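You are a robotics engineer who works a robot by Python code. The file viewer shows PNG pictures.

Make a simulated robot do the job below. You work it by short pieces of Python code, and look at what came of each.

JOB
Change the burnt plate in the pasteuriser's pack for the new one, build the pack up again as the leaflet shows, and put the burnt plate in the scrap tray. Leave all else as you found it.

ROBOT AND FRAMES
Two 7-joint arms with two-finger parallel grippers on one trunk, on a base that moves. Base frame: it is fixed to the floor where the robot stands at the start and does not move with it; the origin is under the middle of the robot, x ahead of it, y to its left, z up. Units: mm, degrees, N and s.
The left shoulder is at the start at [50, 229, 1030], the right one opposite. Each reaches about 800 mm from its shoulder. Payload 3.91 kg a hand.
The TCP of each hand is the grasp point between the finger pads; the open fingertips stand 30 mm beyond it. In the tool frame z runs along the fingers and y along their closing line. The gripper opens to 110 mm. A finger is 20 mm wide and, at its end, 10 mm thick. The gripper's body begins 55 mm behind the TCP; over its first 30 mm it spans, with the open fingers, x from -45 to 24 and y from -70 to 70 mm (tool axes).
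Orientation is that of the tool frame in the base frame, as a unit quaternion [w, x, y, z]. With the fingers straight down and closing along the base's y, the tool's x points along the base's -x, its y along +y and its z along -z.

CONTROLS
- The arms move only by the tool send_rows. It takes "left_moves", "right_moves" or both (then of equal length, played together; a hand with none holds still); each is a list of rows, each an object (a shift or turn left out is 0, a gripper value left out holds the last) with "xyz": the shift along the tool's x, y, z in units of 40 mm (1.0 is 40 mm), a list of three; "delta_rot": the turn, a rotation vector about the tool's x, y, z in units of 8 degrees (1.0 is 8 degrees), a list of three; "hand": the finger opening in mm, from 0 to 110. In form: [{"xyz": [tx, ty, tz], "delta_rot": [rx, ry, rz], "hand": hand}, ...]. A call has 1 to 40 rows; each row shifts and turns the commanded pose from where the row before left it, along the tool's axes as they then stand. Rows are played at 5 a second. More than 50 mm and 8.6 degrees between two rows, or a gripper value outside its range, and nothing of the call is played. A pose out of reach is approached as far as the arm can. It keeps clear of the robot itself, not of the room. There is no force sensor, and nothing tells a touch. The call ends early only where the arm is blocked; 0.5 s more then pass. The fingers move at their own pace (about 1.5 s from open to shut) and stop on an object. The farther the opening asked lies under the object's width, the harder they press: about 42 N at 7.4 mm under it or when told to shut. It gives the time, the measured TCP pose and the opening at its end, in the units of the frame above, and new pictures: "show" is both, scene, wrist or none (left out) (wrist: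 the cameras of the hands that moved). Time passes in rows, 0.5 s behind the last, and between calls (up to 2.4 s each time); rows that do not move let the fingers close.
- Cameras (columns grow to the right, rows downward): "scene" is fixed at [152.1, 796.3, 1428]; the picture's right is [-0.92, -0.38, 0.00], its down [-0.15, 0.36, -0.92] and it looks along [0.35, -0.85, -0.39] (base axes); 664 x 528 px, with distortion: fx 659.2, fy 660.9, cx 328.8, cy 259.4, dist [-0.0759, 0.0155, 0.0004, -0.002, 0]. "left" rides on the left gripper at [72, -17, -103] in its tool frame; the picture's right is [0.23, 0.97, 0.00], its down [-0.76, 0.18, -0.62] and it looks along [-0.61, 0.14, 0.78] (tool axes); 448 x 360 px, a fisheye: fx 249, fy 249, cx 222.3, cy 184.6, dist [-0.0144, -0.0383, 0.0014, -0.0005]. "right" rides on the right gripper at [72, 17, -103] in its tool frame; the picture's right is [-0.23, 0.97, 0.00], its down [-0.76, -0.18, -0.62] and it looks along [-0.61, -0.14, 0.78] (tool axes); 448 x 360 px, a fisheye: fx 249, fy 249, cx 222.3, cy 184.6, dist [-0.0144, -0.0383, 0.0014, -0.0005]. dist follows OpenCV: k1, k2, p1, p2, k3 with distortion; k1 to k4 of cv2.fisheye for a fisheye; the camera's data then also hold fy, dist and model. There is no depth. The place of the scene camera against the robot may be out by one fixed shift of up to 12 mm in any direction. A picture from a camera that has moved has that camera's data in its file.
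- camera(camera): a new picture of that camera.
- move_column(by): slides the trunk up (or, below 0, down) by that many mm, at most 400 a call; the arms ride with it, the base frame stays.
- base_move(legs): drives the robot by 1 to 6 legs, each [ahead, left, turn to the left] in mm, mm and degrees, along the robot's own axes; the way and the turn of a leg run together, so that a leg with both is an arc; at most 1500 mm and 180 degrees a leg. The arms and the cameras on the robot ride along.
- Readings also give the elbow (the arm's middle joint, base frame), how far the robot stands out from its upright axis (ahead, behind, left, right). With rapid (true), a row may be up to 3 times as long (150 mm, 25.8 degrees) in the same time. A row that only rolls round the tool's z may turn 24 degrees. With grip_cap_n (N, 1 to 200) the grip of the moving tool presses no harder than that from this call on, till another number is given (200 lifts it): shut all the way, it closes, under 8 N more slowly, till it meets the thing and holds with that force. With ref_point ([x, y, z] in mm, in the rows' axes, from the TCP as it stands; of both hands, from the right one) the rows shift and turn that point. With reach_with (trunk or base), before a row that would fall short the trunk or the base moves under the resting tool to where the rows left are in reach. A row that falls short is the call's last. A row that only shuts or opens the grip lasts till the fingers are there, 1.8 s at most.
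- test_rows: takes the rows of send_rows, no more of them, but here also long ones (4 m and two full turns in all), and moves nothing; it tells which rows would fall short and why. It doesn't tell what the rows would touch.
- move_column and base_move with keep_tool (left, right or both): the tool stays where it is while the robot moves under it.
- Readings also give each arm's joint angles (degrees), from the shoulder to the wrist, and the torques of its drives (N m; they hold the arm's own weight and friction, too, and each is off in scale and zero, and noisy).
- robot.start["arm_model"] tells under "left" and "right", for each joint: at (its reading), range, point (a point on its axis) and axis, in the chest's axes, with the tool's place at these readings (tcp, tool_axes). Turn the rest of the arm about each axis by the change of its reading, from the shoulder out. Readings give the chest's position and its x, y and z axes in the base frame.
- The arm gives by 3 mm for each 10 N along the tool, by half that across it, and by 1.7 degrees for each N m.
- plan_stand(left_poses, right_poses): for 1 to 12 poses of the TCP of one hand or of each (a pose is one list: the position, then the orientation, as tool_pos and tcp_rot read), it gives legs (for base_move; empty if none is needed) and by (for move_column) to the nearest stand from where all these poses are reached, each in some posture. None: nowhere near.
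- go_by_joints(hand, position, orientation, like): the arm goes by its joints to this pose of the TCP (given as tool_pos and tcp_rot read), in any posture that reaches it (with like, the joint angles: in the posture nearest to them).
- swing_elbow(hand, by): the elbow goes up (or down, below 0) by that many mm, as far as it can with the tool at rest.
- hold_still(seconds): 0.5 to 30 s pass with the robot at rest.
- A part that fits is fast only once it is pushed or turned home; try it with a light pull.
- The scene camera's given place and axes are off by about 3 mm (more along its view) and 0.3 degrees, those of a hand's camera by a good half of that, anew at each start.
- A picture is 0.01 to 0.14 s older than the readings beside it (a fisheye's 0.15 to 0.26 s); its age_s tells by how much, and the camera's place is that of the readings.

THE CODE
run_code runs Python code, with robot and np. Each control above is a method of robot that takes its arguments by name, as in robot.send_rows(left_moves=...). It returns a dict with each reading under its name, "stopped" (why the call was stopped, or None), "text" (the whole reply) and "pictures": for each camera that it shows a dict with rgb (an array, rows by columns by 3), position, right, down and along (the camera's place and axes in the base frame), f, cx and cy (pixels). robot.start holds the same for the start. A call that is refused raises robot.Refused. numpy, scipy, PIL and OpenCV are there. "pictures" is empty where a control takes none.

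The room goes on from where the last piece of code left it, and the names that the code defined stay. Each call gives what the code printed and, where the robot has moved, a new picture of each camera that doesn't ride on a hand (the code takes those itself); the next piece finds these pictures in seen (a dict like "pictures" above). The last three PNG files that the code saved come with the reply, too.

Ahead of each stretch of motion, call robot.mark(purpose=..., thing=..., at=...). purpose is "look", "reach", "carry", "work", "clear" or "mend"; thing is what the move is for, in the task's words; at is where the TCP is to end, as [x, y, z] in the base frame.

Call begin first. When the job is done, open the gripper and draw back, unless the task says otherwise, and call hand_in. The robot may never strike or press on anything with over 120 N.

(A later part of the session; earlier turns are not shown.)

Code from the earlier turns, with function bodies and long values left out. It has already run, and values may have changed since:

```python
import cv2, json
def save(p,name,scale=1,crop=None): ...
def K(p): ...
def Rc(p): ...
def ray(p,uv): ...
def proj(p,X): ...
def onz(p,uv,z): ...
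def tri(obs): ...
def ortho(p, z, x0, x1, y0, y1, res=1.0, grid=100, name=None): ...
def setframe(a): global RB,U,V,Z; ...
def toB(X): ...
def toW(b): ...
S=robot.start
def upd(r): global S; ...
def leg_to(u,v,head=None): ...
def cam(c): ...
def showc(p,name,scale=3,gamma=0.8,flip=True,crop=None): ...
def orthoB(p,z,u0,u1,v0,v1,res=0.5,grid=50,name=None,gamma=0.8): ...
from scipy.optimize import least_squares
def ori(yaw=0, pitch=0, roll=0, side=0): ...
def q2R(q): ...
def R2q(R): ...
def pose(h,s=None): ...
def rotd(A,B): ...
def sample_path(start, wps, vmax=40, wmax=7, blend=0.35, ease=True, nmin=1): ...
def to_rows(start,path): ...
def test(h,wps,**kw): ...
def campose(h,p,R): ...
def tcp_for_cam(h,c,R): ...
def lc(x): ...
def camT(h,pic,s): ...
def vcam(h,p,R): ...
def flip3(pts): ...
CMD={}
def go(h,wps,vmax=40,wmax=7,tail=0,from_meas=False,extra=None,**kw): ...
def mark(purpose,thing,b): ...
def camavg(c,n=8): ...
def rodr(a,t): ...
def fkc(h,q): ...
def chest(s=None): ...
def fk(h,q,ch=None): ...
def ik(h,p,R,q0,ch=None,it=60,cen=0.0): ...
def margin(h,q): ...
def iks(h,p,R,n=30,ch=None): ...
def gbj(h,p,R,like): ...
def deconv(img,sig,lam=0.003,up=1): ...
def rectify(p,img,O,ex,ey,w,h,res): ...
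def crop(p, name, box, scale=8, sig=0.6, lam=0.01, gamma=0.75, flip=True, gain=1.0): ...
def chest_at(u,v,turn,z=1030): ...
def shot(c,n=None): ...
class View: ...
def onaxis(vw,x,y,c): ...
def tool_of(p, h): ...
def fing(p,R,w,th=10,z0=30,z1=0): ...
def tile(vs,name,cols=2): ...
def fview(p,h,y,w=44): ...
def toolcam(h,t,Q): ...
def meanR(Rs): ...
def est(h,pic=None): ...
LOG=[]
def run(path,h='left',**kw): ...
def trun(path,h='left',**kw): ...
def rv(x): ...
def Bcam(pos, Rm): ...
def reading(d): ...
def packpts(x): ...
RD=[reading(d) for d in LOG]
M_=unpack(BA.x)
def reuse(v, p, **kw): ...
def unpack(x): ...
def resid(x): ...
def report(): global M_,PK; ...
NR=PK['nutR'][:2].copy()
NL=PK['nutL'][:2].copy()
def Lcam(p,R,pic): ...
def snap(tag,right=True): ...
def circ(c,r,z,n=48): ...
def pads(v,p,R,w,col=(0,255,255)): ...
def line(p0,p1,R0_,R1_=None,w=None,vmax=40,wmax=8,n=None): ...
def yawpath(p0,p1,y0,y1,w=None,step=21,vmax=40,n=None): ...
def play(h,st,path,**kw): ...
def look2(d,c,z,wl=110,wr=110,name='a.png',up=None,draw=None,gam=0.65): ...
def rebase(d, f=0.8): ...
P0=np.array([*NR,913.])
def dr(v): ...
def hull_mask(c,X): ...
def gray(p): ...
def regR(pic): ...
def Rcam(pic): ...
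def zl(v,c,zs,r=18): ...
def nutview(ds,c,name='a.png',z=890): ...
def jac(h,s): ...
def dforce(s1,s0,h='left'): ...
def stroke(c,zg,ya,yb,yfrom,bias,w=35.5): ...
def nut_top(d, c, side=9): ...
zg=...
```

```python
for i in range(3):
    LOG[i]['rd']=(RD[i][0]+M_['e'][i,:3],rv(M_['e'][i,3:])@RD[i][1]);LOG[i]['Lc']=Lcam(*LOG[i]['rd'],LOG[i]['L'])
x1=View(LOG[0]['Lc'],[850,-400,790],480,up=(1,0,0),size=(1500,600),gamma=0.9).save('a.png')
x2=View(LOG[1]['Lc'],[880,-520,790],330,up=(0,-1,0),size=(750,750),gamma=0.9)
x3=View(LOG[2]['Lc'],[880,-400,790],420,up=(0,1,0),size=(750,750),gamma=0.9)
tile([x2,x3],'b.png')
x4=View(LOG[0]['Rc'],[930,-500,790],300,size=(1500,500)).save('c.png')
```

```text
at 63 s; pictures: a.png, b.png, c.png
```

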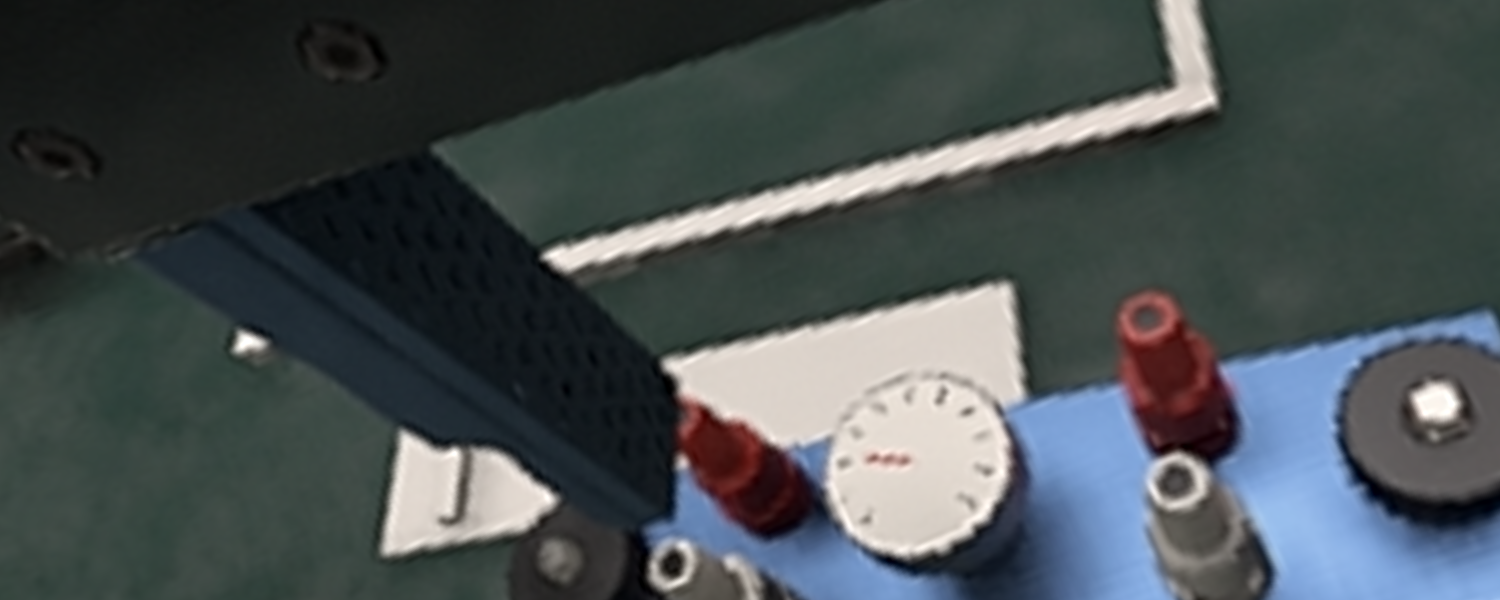

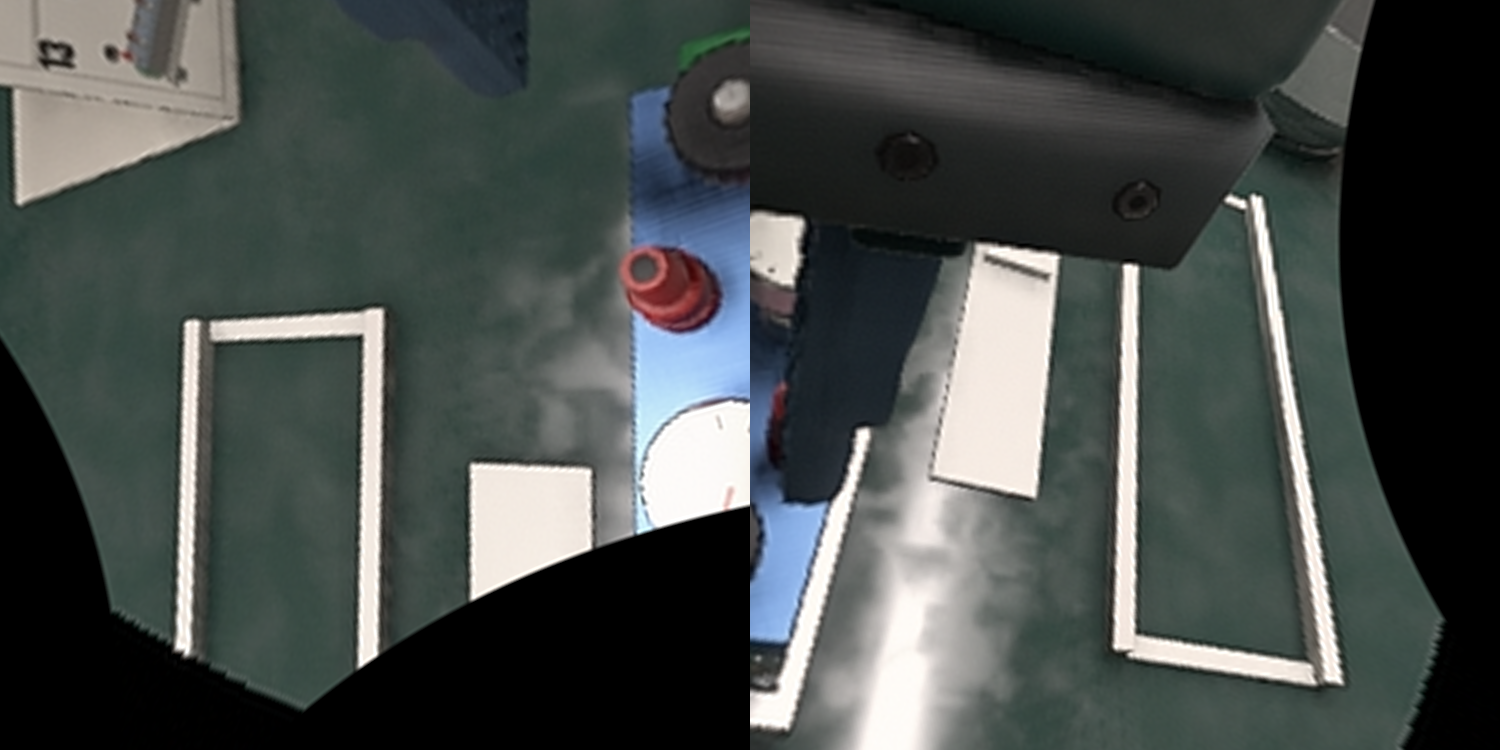

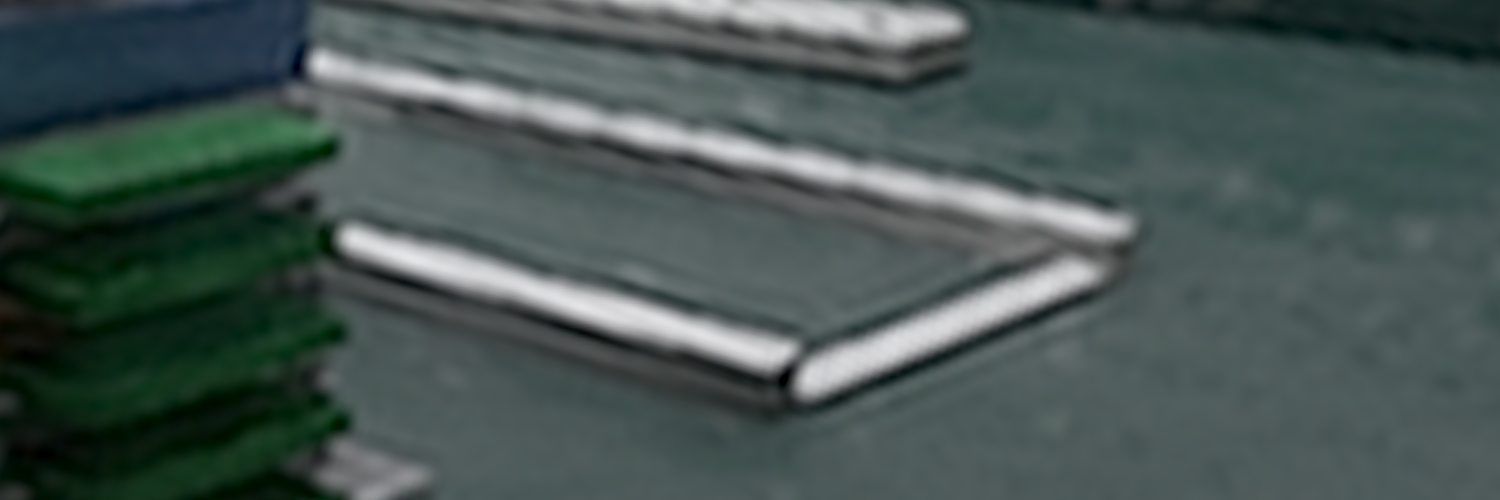

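```python
def triV(*obs):
    X,e=tri([(v.p,v.uv(*q)) for v,q in obs]);print(toB(X),e);return toB(X)
print('rest far right');triV((x1,(1012,283)),(x2,(471,463)),(x3,(285,499)))
print('rest near right');triV((x2,(591,468)),(x3,(182,477)))
print('near rail end, near top corner');triV((x1,(1218,104)),(x2,(384,309)),(x3,(364,650)),(x4,(780,365)))
print('far rail end, far top corner');triV((x2,(186,320)),(x3,(593,684)),(x4,(1138,222)))
```

```text
rest far right
[ 836.9 -482.9  783.9] [array([-0.1, -0.4]), array([-0.2,  0.1]), array([-0.6,  0.2])]
rest near right
[ 787.7 -482.5  783.1] [array([0., 0.]), array([ 0., -0.])]
near rail end, near top corner
[ 875.6 -549.5  790.6] [array([ 0.1, -0.5]), array([0.2, 0.7]), array([-0.7, -0.1]), array([ 0.5, -0.3])]
far rail end, far top corner
[ 994.3 -551.4  791.1] [array([-0.2, -0.2]), array([-0.2, -0. ]), array([0., 0.])]
at 63 s; pictures: none, as the robot has not moved
```

```python
print('ridges',x1.z(452,520,788),x1.z(460,455,788),x3.z(236,256,788),x3.z(300,273,788),'rest left',x1.z(382,556,783.5),'rail left',x1.z(232,348,791))
def spline_path(p0,y0,wps,vmax=35,step=21,w=None):
    # wps: (p, yaw[, vmax]) ; rounded polyline, tool vertical
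    pts=[(np.array(p0,float),y0)]+[(np.array(a[0],float),a[1]) for a in wps]
    T=[0]
    for (a,ya),(b,yb),wp in zip(pts,pts[1:],wps): T.append(T[-1]+max(np.linalg.norm(b-a)/(wp[2] if len(wp)>2 else vmax),abs(yb-ya)/step,0.3))
    n=int(np.ceil(T[-1]+1.2));wt=np.ones(n);wt[0]=0.5;wt[-1]=0.3
    ts=np.cumsum(wt)/wt.sum()*T[-1];A_=np.array([[*a,y] for a,y in pts])
    out=[]
    for t in ts:
        x=np.array([np.interp(t,T,A_[:,i]) for i in range(4)]);out.append((x[:3],ori(x[3]),w))
    return out
SPOT_R=np.array([818,-462.]);SPOT_L=np.array([818,-405.])
p0=CMD['left'][0]
path=spline_path(p0,73,[([*NR,945],73,12),([*NR,968],60),([*SPOT_R,968],-165),([*SPOT_R,930],-180),([*SPOT_R,835],-180)])
print(len(path),trun(path))
mark('carry','right nut',[*SPOT_R,819])
try: run(path)
except robot.Refused as e: print('refused',e)
```

```text
ridges [ 794.8 -290.4  788. ] [ 818.3 -290.2  788. ] [ 793.3 -339.6  788. ] [ 831.9 -337.1  788. ] rest left [ 788.9 -259.   783.5] rail left [ 887.2 -171.9  791. ]
19 every row is in reach
refused row 3 steps farther than a row can; nothing moved
at 63 s; pictures: scene
```

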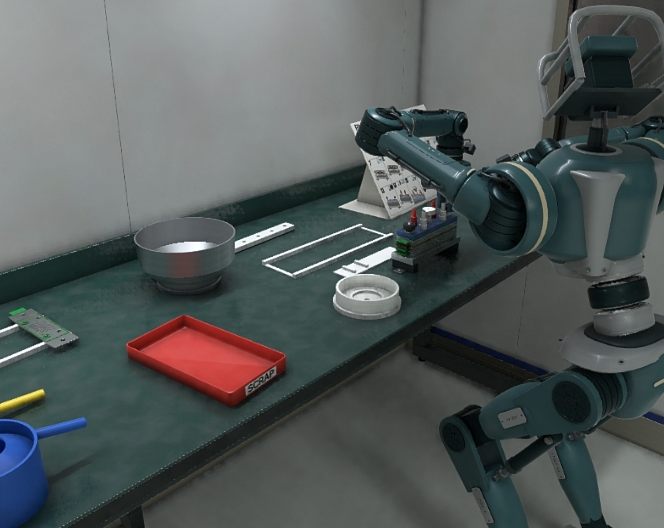

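```python
path=spline_path(p0,73,[([*NR,945],73,12),([*NR,970],65),([*SPOT_R,970],-160),([*SPOT_R,930],-180),([*SPOT_R,830],-180,30)],step=20)
run(path,rapid=True)
d=snap('nutR above rest')
def dr(v): v.line(circ(d['rd'][0],14.2,d['rd'][0][2]-19.7));pads(v,*d['rd'],d['w']);v.line([[837,-483,783.5],[787.6,-483,783.5],[787.6,-260,783.5],[837,-260,783.5]],closed=True)
a,b=look2(d,SPOT_R,800,wl=200,wr=250,draw=dr);print(S['left_joint angles'],toB(S['left_elbow']))
```

```text
left rows 20 t 67.4 at [ 817.8 -460.7  829. ] err [-0.2  1.3 -1. ] rot [ 0.   0.1 -0.1] grip 28.4 j7 -106.6
nutR above rest read-cmd [ 0.8  0.8 -1.2] [ 0.   0.1 -0.2] w 28.4 tq [16.35, 0.64, 5.78, 0.05, -0.03, 0.05, -0.04]
[87.5, 40.6, -87.7, 98.7, 88.0, -90.9, -106.6] [ 710.6 -178.8 1011.6]
at 67 s; pictures: scene, a.png
```

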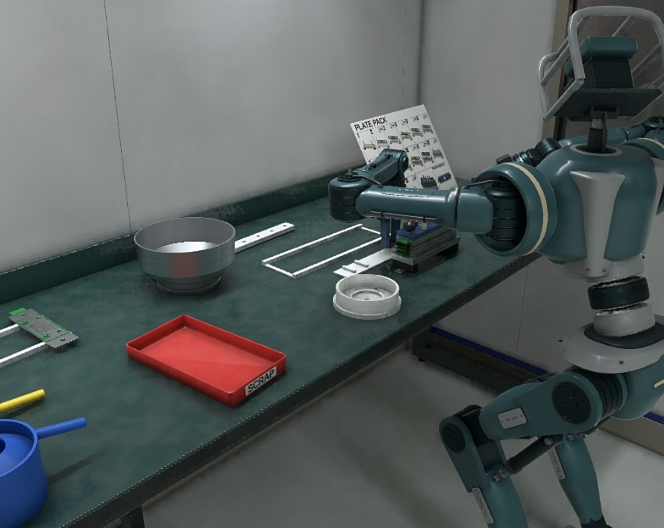

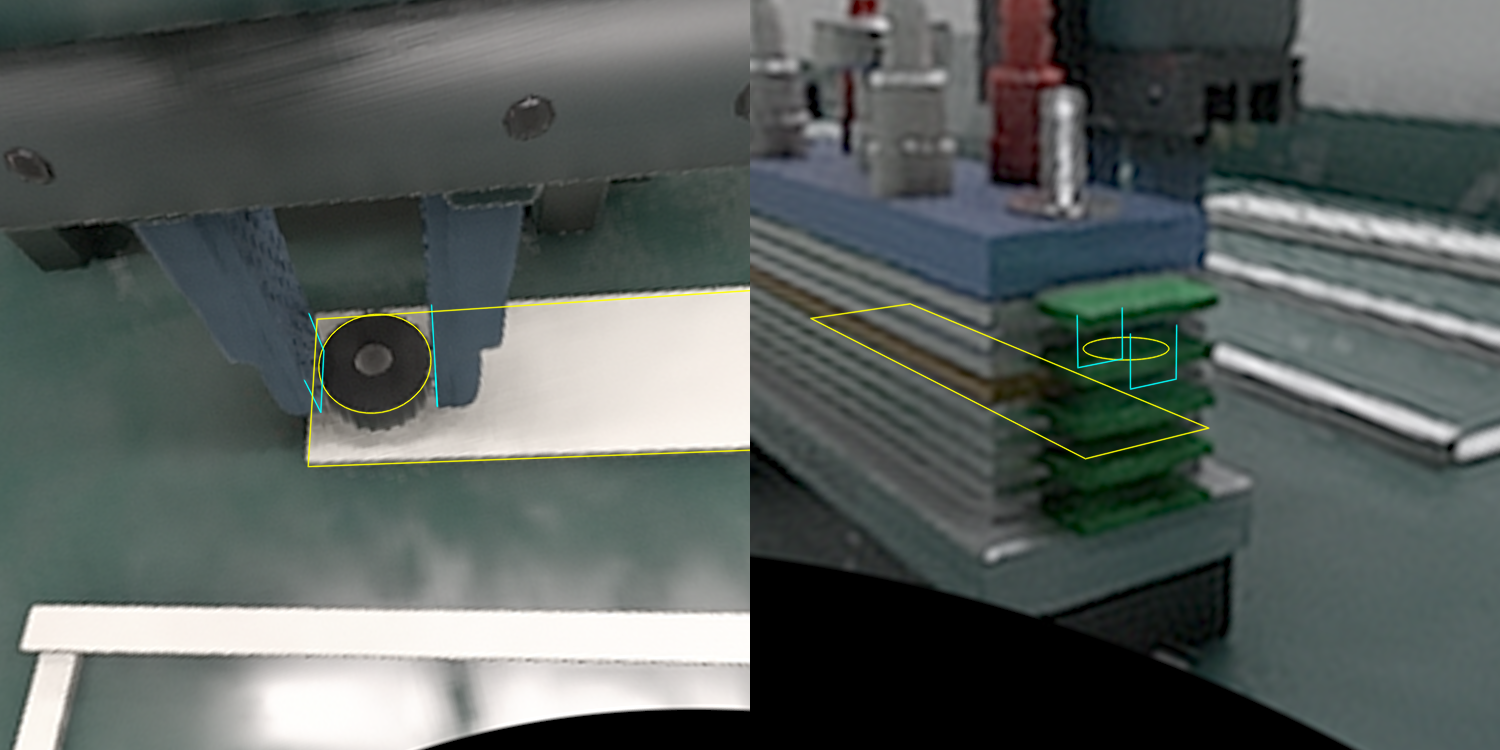

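```python
s0=S
Pn=np.array([*SPOT_R,818.7])
run(line(CMD['left'][0],Pn,ori(-180),n=3));print('force',dforce(S,s0))
dn=snap('nutR down',right=False)
mark('clear','right nut',[*SPOT_R,965])
run([(Pn,ori(-180),40)])
dn2=snap('nutR released',right=False)
mark('reach','left nut',[*NL,913])
path=spline_path(Pn,-180,[([*SPOT_R,850],-180,20),([*SPOT_R,945],-180),([800,-450,966],-195),([*NL,962],-248),([*NL,935],-248,20)],step=20,w=None)
path=[(p,R,(35.5 if i==5 else None)) for i,(p,R,w) in enumerate(path)]
print(trun(path))
run(path,rapid=True)
d=snap('above nutL');print(S['left_joint angles'])
def dr(v): v.line(circ(NL,14.2,893.7));pads(v,*d['rd'],d['w'])
a,b=look2(d,NL,893,draw=dr)
```

```text
left rows 3 t 68.1 at [ 817.6 -460.6  819.9] err [-0.4  1.4  1.2] rot [ 0.1 -0.  -0.1] grip 28.4 j7 -106.6
force [ 0.4 -2.7 -4.5]
nutR down read-cmd [0.6 0.6 1.7] [ 0.1 -0.  -0.2] w 28.4 tq [14.67, -0.55, 4.8, 0.13, -0.14, 0.23, 0.02]
left rows 1 t 68.7 at [ 818.2 -461.   817.1] err [ 0.2  1.  -1.6] rot [ 0.1  0.1 -0.1] grip 40.6 j7 -106.5
nutR released read-cmd [ 0.6  0.2 -1. ] [ 0.1  0.1 -0.2] w 40.6 tq [16.01, -0.07, 5.67, 0.27, -0.09, 0.07, 0.01]
every row is in reach
left rows 11 t 71.3 at [ 725.6 -408.2  935.7] err [0.2 0.7 0.7] rot [ 0.1 -0.1  0.1] grip 35.2 j7 -163.4
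above nutL read-cmd [0.4 0.6 1. ] [ 0.1 -0.1  0.1] w 35.2 tq [12.34, -0.5, 4.66, -1.53, -0.01, 0.1, 0.01]
[97.4, 52.9, -78.7, 120.6, 102.8, -102.5, -163.4]
at 71 s; pictures: scene, a.png
```

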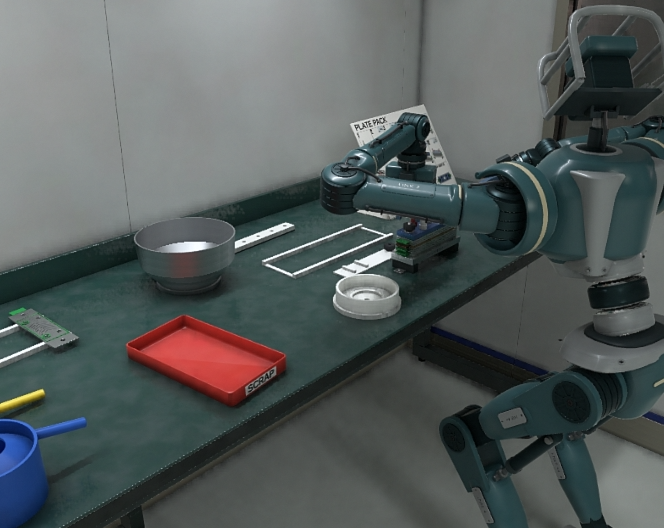

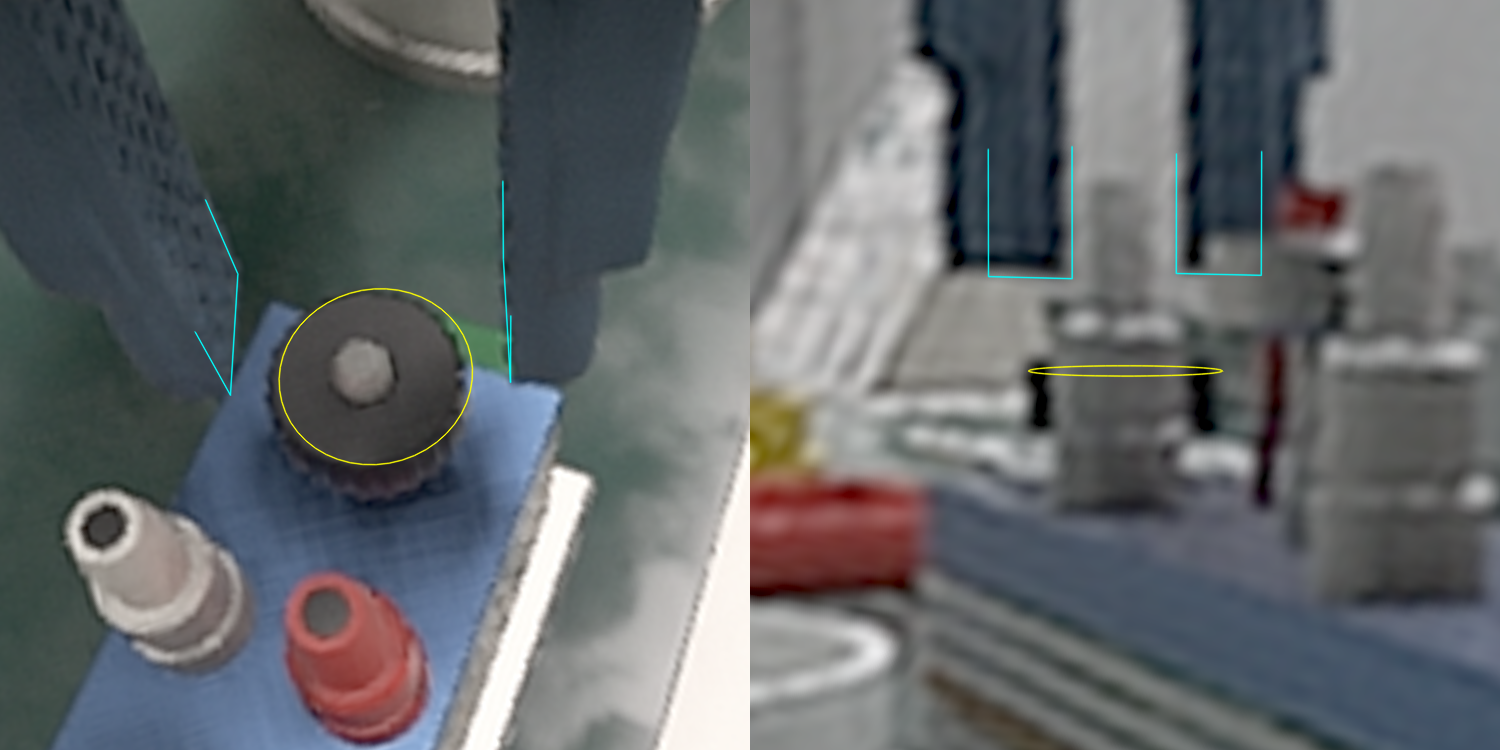

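```python
c=a.z(367,379,893.7);print(c,NL)
NL=c[:2].copy()
rebase(d,0.6)
P0=np.array([*NL,913.3])
run(line(CMD['left'][0],P0,CMD['left'][1],ori(-249),vmax=10)+[(P0,ori(-249),0)])
dg=snap('gripL',right=False);s0=S
mark('work','left nut, unscrew',P0)
Pb=P0+[0,0,2.5]
run([(Pb,ori(-249),None)]+yawpath(Pb,Pb,-249,-229,n=2)+yawpath(Pb,Pb,-229,81,step=22));print(dforce(S,s0))
d=snap('strokeL1')
def dr(v): v.line(circ(NL,14.2,894.8));pads(v,*d['rd'],d['w'])
a,b=look2(d,NL,893,draw=dr)
```

```text
[ 724.7 -410.1  893.7] [ 725.3 -408.9]
left rows 5 t 72.9 at [ 724.1 -410.7  912.7] err [-0.6 -0.5 -0.6] rot [-0.1 -0.1 -0. ] grip 28.2 j7 -164.0
gripL read-cmd [-1.  -0.9 -0.9] [-0.1 -0.1 -0. ] w 28.2 tq [12.48, -0.76, 4.84, -1.33, -0.32, 0.07, 0.04]
left rows 19 t 77.1 at [ 725.8 -409.8  913.2] err [ 1.1  0.3 -2.6] rot [-0.  -0.2  0. ] grip 28.2 j7 164.1
[ 0.1 -0.6  7.1]
strokeL1 read-cmd [ 0.2 -0.1 -2.2] [-0.1 -0.2 -0.1] w 28.2 tq [15.39, -1.18, 6.19, -2.0, -0.24, 0.13, 0.03]
at 77 s; pictures: scene, a.png
```

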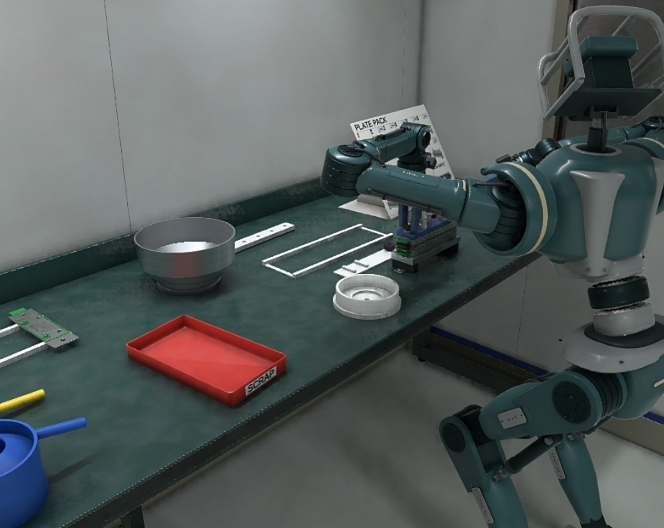

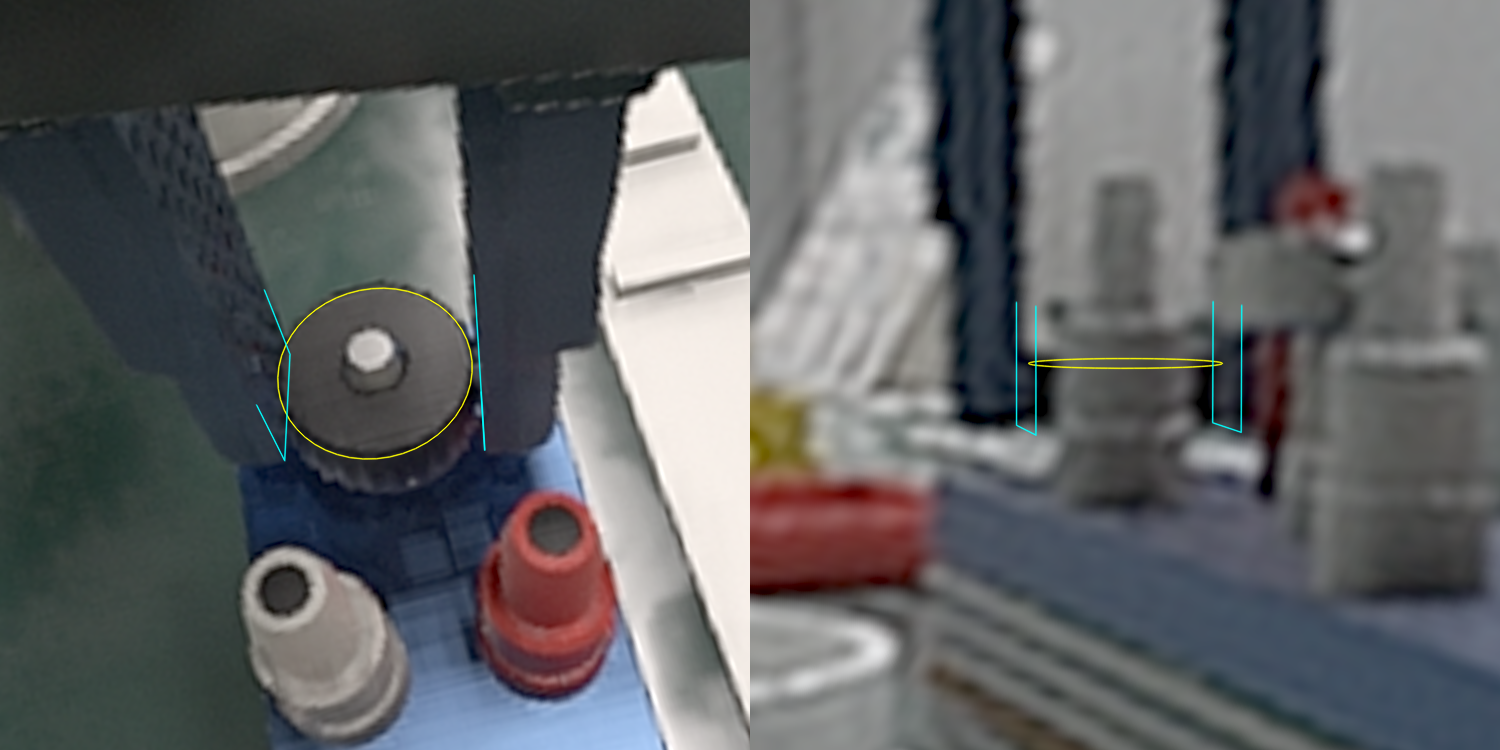

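```python
zg=914.4
for k in range(3):
    stroke(NL,zg,-250,81,81,3.5)
    d=snap('strokeL%d'%(k+2),right=False)
    free=d['rd'][0][2]-d['cmd'][0][2]>-0.9
    if S['stopped'] or free: break
    zg+=1.15
if not (S['stopped'] or free):
    stroke(NL,zg,-250,-60,81,4.5)
    d=snap('strokeL5')
def dr(v): v.line(circ(NL,14.2,d['rd'][0][2]-19.7));pads(v,*d['rd'],d['w'])
if 'Rc' not in d: d=snap('x')
a,b=look2(d,NL,893,draw=dr)
```

```text
left rows 19 t 81.6 at [ 725.6 -410.3  913.6] err [ 1.  -0.2 -0.8] rot [-0.2  0.2 -0.2] grip 28.2 j7 -164.8
left rows 18 t 85.5 at [ 723.3 -409.2  914.6] err [-1.4  0.9 -3.3] rot [0. 0. 0.] grip 28.2 j7 164.0
force [ 3.  -1.5  6.1] tq7 0.0
strokeL2 read-cmd [-1.8  0.  -3.2] [-0.   0.  -0.1] w 28.2 tq [15.9, -0.7, 6.06, -2.86, -0.51, -0.07, 0.0]
left rows 19 t 90.0 at [ 723.3 -409.1  914.3] err [-1.4  1.  -1.2] rot [-0.2  0.2 -0.2] grip 28.2 j7 -164.8
left rows 18 t 94.0 at [ 724.1 -411.   915.8] err [-0.6 -0.9 -3.2] rot [ 0.1 -0.1 -0.3] grip 28.1 j7 164.3
force [ 2.1 -4.9  4.7] tq7 0.01
strokeL3 read-cmd [-0.9 -1.1 -3.1] [ 0.  -0.1 -0.4] w 28.1 tq [15.2, -2.24, 6.5, -2.64, -0.2, 0.07, 0.01]
left rows 19 t 98.4 at [ 723.9 -410.8  915.6] err [-0.8 -0.7 -1.1] rot [ 0.1  0.1 -0.4] grip 28.1 j7 -164.7
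left rows 18 t 102.4 at [ 724.7 -411.   916.6] err [ 0.  -0.8 -3.6] rot [-0.1 -0.1 -0.3] grip 28.0 j7 163.9
force [ 2.6 -3.4  4.9] tq7 0.02
strokeL4 read-cmd [-0.4 -0.8 -3. ] [-0.1 -0.1 -0.4] w 28.0 tq [15.37, -1.8, 5.95, -2.53, -0.25, 0.07, 0.02]
left rows 19 t 106.8 at [ 724.5 -411.1  916.7] err [-0.1 -1.  -1.1] rot [ 0.1 -0.1 -0.1] grip 28.0 j7 -165.0
left rows 11 t 109.4 at [ 724.7 -410.   920.9] err [ 0.   0.1 -1.4] rot [-0.1 -0.1 -0.5] grip 28.0 j7 24.0
force [ 0.  -1.  -2.3] tq7 -0.04
strokeL5 read-cmd [ 0.8  0.1 -0.8] [-0.1 -0.2 -0.6] w 28.0 tq [11.79, -1.2, 4.62, -1.23, -0.18, 0.13, -0.04]
at 109 s; pictures: scene, a.png
```

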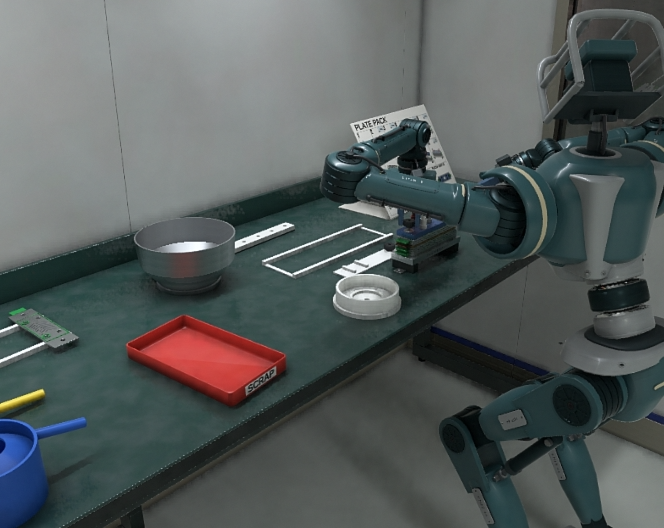

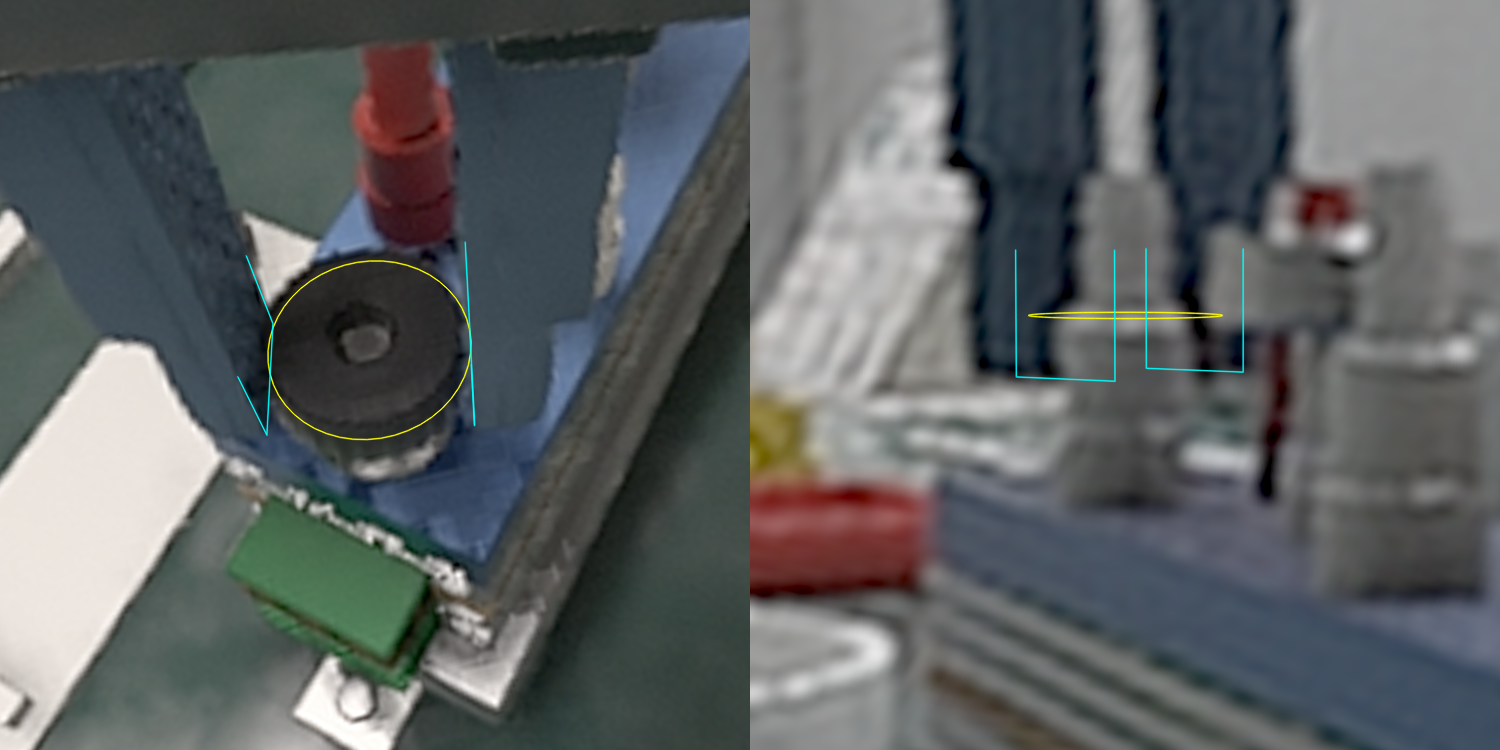

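```python
mark('carry','left nut',[*SPOT_L,818])
p0=CMD['left'][0]
path=spline_path(p0,-60,[([*NL,945],-60,12),([*NL,962],-65),([*SPOT_L,962],-165),([*SPOT_L,925],-180),([*SPOT_L,828],-180,30)],step=20)
print(trun(path))
run(path,rapid=True);s0=S
Pn=np.array([*SPOT_L,817.5])
run(line(CMD['left'][0],Pn,ori(-180),n=3));print('force',dforce(S,s0))
d=snap('nutL down',right=False)
View(d['Lc'],[818,-430,795],180,up=(-1,0,0),size=(1200,800)).save('a.png');
```

```text
every row is in reach
left rows 13 t 112.4 at [ 816.8 -404.4  826.1] err [-1.2  0.6 -1.9] rot [-0.1  0.1 -0.4] grip 28.0 j7 -111.0
left rows 3 t 113.1 at [ 817.1 -403.5  820.6] err [-0.9  1.5  3.1] rot [-0.1  0.2 -0.4] grip 28.0 j7 -111.1
force [ 1.6 -4.3 -8.1]
nutL down read-cmd [0.2 0.3 2.6] [-0.1  0.2 -0.4] w 28.0 tq [11.66, -0.84, 4.04, -0.23, -0.19, 0.33, -0.06]
at 113 s; pictures: scene, a.png
```

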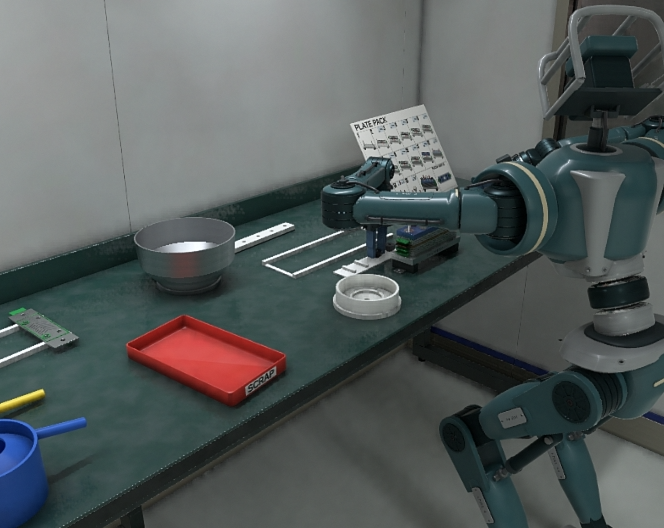

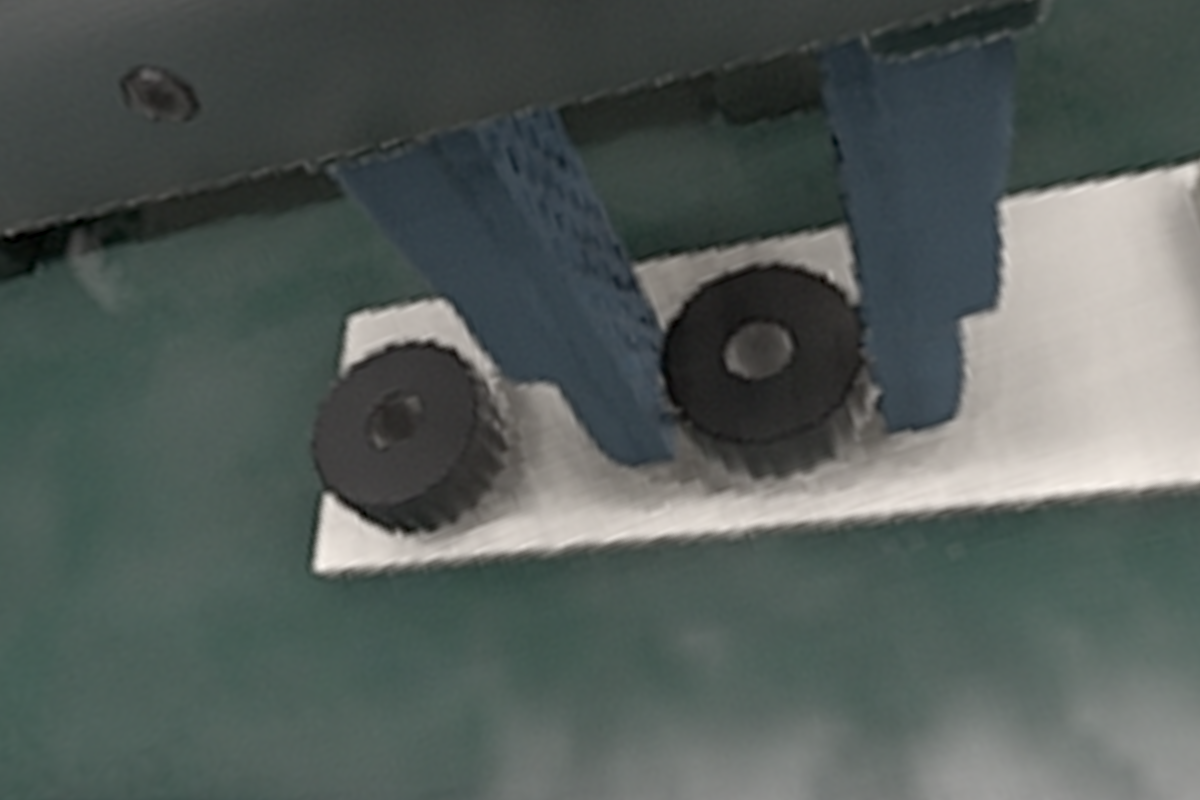

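```python
PC=(NR+NL)/2; PYAW=np.degrees(np.arctan2(-(NL-NR)[0],(NL-NR)[1]));print(PC,PYAW,np.linalg.norm(NL-NR))
mark('clear','left nut',[*SPOT_L,945])
Pn2=Pn+[0,0,2]
run([(Pn2,ori(-180),40)])
mark('reach','top plate',[*PC,895])
path=spline_path(Pn2,-180,[([*SPOT_L,850],-180,20),([*SPOT_L,945],-180),([800,-420,966],-165),([*PC,966],-90),([*PC,950],-90,20)],step=20,w=None)
path=[(p,R,(70 if i==5 else None)) for i,(p,R,w) in enumerate(path)]
print(trun(path))
run(path,rapid=True)
d=snap('above top plate');print(S['left_joint angles'])
def dr(v):
    v.line(circ(NL,11,877.8));v.line(circ(NR,11,877.8));pads(v,*d['rd'],d['w'])
a=View(d['Lc'],[*PC,885],130,up=(0,-1,0),size=(750,1150));dr(a)
b=View(d['Rc'],[PC[0],-530,890],130,size=(750,1150),gamma=0.6);dr(b)
tile([a,b],'a.png')
```

```text
[ 724.7 -490.1] 0.05280885972274365 159.93654986112665
left rows 1 t 113.7 at [ 817.8 -404.7  817.1] err [-0.2  0.3 -2.4] rot [-0.1  0.1 -0.4] grip 39.9 j7 -111.0
every row is in reach
left rows 11 t 116.3 at [ 724.9 -488.9  947.7] err [ 0.1  1.2 -2.3] rot [ 0.2 -0.  -0.6] grip 70.1 j7 1.1
above top plate read-cmd [ 1.1  1.  -1.8] [ 0.1 -0.  -0.6] w 70.1 tq [13.9, 0.07, 4.88, -1.63, -0.1, 0.11, -0.05]
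[105.6, 37.6, -86.8, 111.7, 106.4, -97.1, 1.1]
at 116 s; pictures: scene, a.png
```

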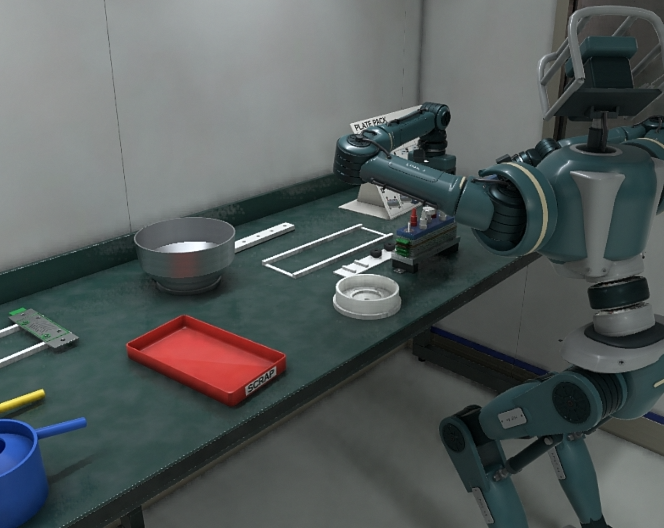

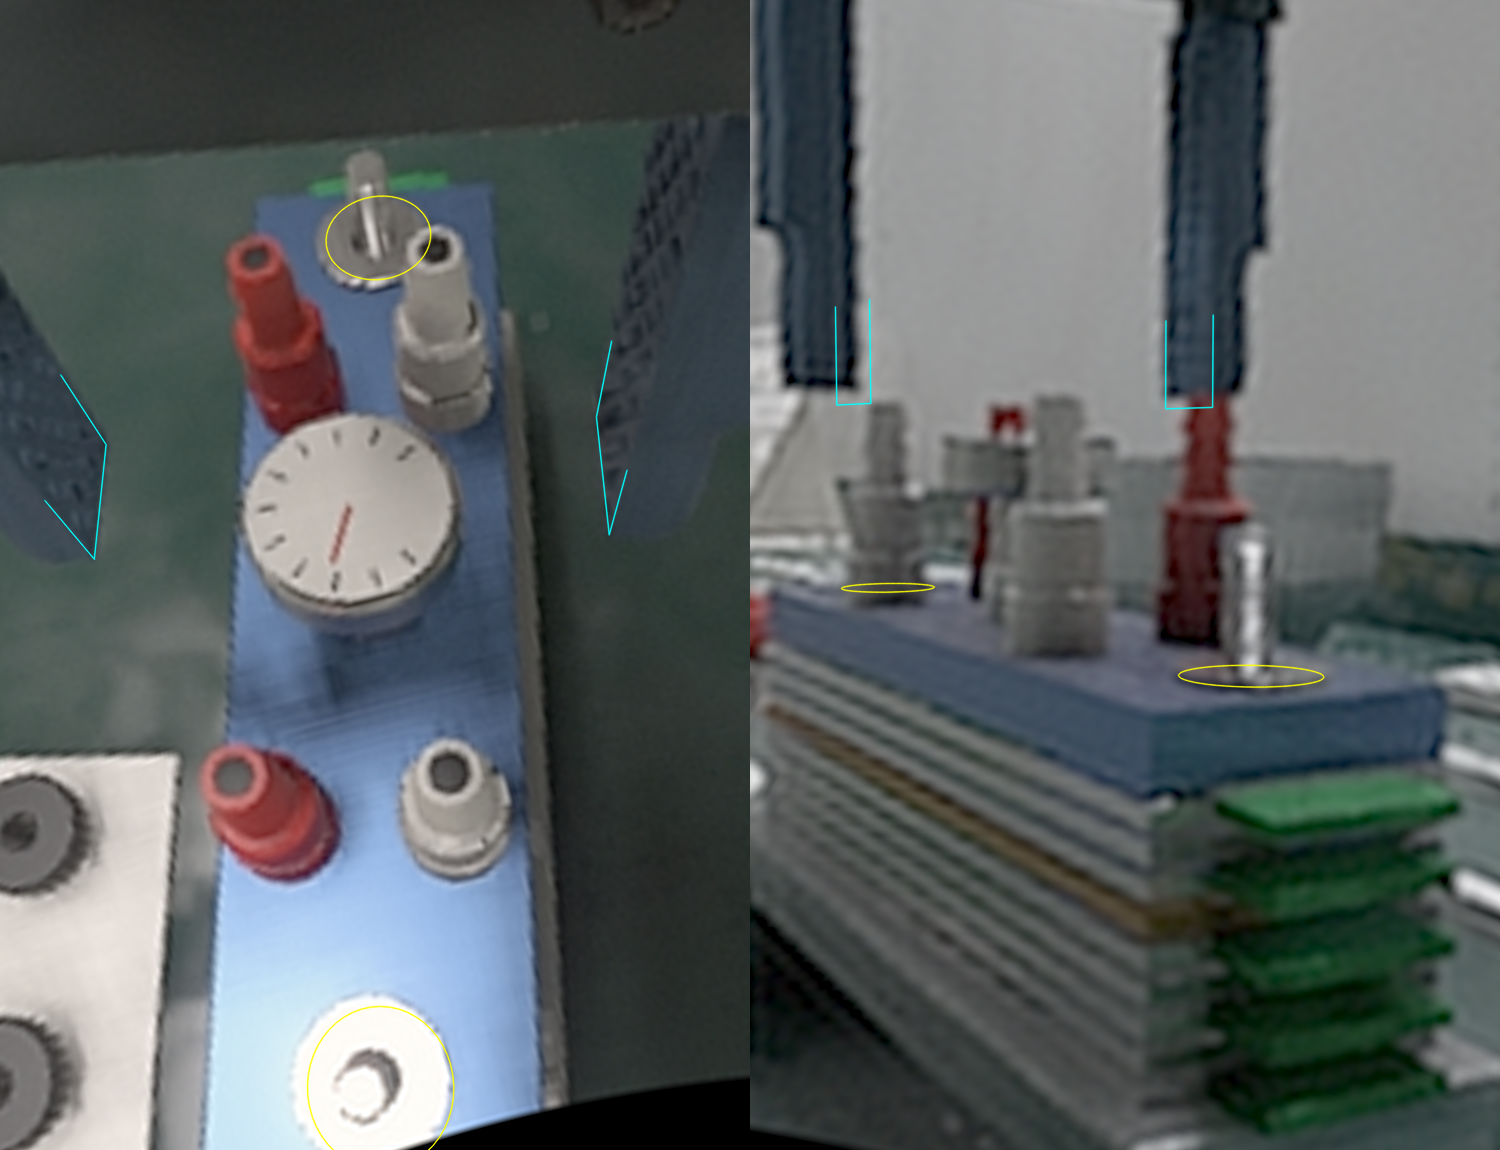

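```python
def edge_pts(cam_,X,rng_px=2.5,pol=0,chan=None,sig=0.0):
    # X: polyline (bench). returns pixel positions of strongest edge across it, and strength
    X=np.array(X,float);uv=proj(cam_,toW(X));t=np.gradient(uv,axis=0);t/=np.linalg.norm(t,axis=1)[:,None];n=np.c_[-t[:,1],t[:,0]]
    s=np.arange(-rng_px-1,rng_px+1.01,0.125)
    img=np.log(cam_['f32']+10).astype(np.float32) if chan=='log' else cam_['f32']
    pr=0
    for k in (-1,0,1):
        q=(uv[:,None,:]+s[None,:,None]*n[:,None,:]+k*t[:,None,:]).astype(np.float32)
        pr=pr+cv2.remap(img,q[...,0],q[...,1],cv2.INTER_CUBIC)/3
    pr=cv2.GaussianBlur(pr,(0,0),sigmaX=3,sigmaY=0.01)
    g=np.gradient(pr,axis=1)*8
    m=np.linalg.norm(g,axis=2) if pol==0 else pol*g.mean(2)
    m[:,:8]=-1e9;m[:,-8:]=-1e9
    i=np.argmax(m,1);st=m[np.arange(len(m)),i]
    return uv+s[i][:,None]*n,st
def seg(a,b,n=20): return np.linspace(np.array(a,float),np.array(b,float),n)
def fit_line_v(cam_,u,v0,v1,z,**kw):
    # edge running along v at height z: returns u at mid and slope (deg)
    q,st=edge_pts(cam_,seg([u,v0,z],[u,v1,z],30),**kw);B=toB(onz(cam_,q,z));vm=(v0+v1)/2
    f=least_squares(lambda x:B[:,0]-x[0]-x[1]*(B[:,1]-vm),[u,0],loss='cauchy',f_scale=0.15)
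    return f.x[0],-np.degrees(f.x[1]),np.median(np.abs(f.fun))
print(fit_line_v(d['Lc'],PC[0]+25.8,-410,-580,876.3),fit_line_v(d['Lc'],PC[0]-25.8,-410,-580,876.3))
rebase(d,0.8)
Pt=np.array([*PC,895.5])
run(line(CMD['left'][0],Pt,CMD['left'][1],ori(-90),vmax=20)+[(Pt,ori(-90),None)])
d=snap('at top plate')
print(fit_line_v(d['Lc'],PC[0]+25.8,-420,-470,876.3),fit_line_v(d['Lc'],PC[0]-25.8,-420,-530,876.3))
a=View(d['Lc'],[PC[0],-470,875],110,up=(0,-1,0),size=(750,950));dr(a)
b=View(d['Rc'],[PC[0]-10,-510,880],110,size=(750,950),gamma=0.6);dr(b)
tile([a,b],'a.png')
```

```text
(np.float64(751.1825417474769), np.float64(0.047341521311616834), np.float64(0.1759588784380453)) (np.float64(697.8060277373181), np.float64(-1.9842235665326031), np.float64(0.9707871153859631))
left rows 5 t 117.3 at [ 725.4 -490.7  895.3] err [ 0.7 -0.6 -0.2] rot [ 0.2 -0.   0.2] grip 70.1 j7 1.3
at top plate read-cmd [ 0.4 -0.8  0.2] [ 0.1 -0.1  0.1] w 70.1 tq [13.96, -0.13, 4.82, -0.66, -0.1, 0.13, 0.02]
(np.float64(750.734625188352), np.float64(-0.4922475306209341), np.float64(0.07621313674240222)) (np.float64(698.4968080995623), np.float64(-0.3420867962385189), np.float64(0.05596551676766778))
at 117 s; pictures: scene, a.png
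```

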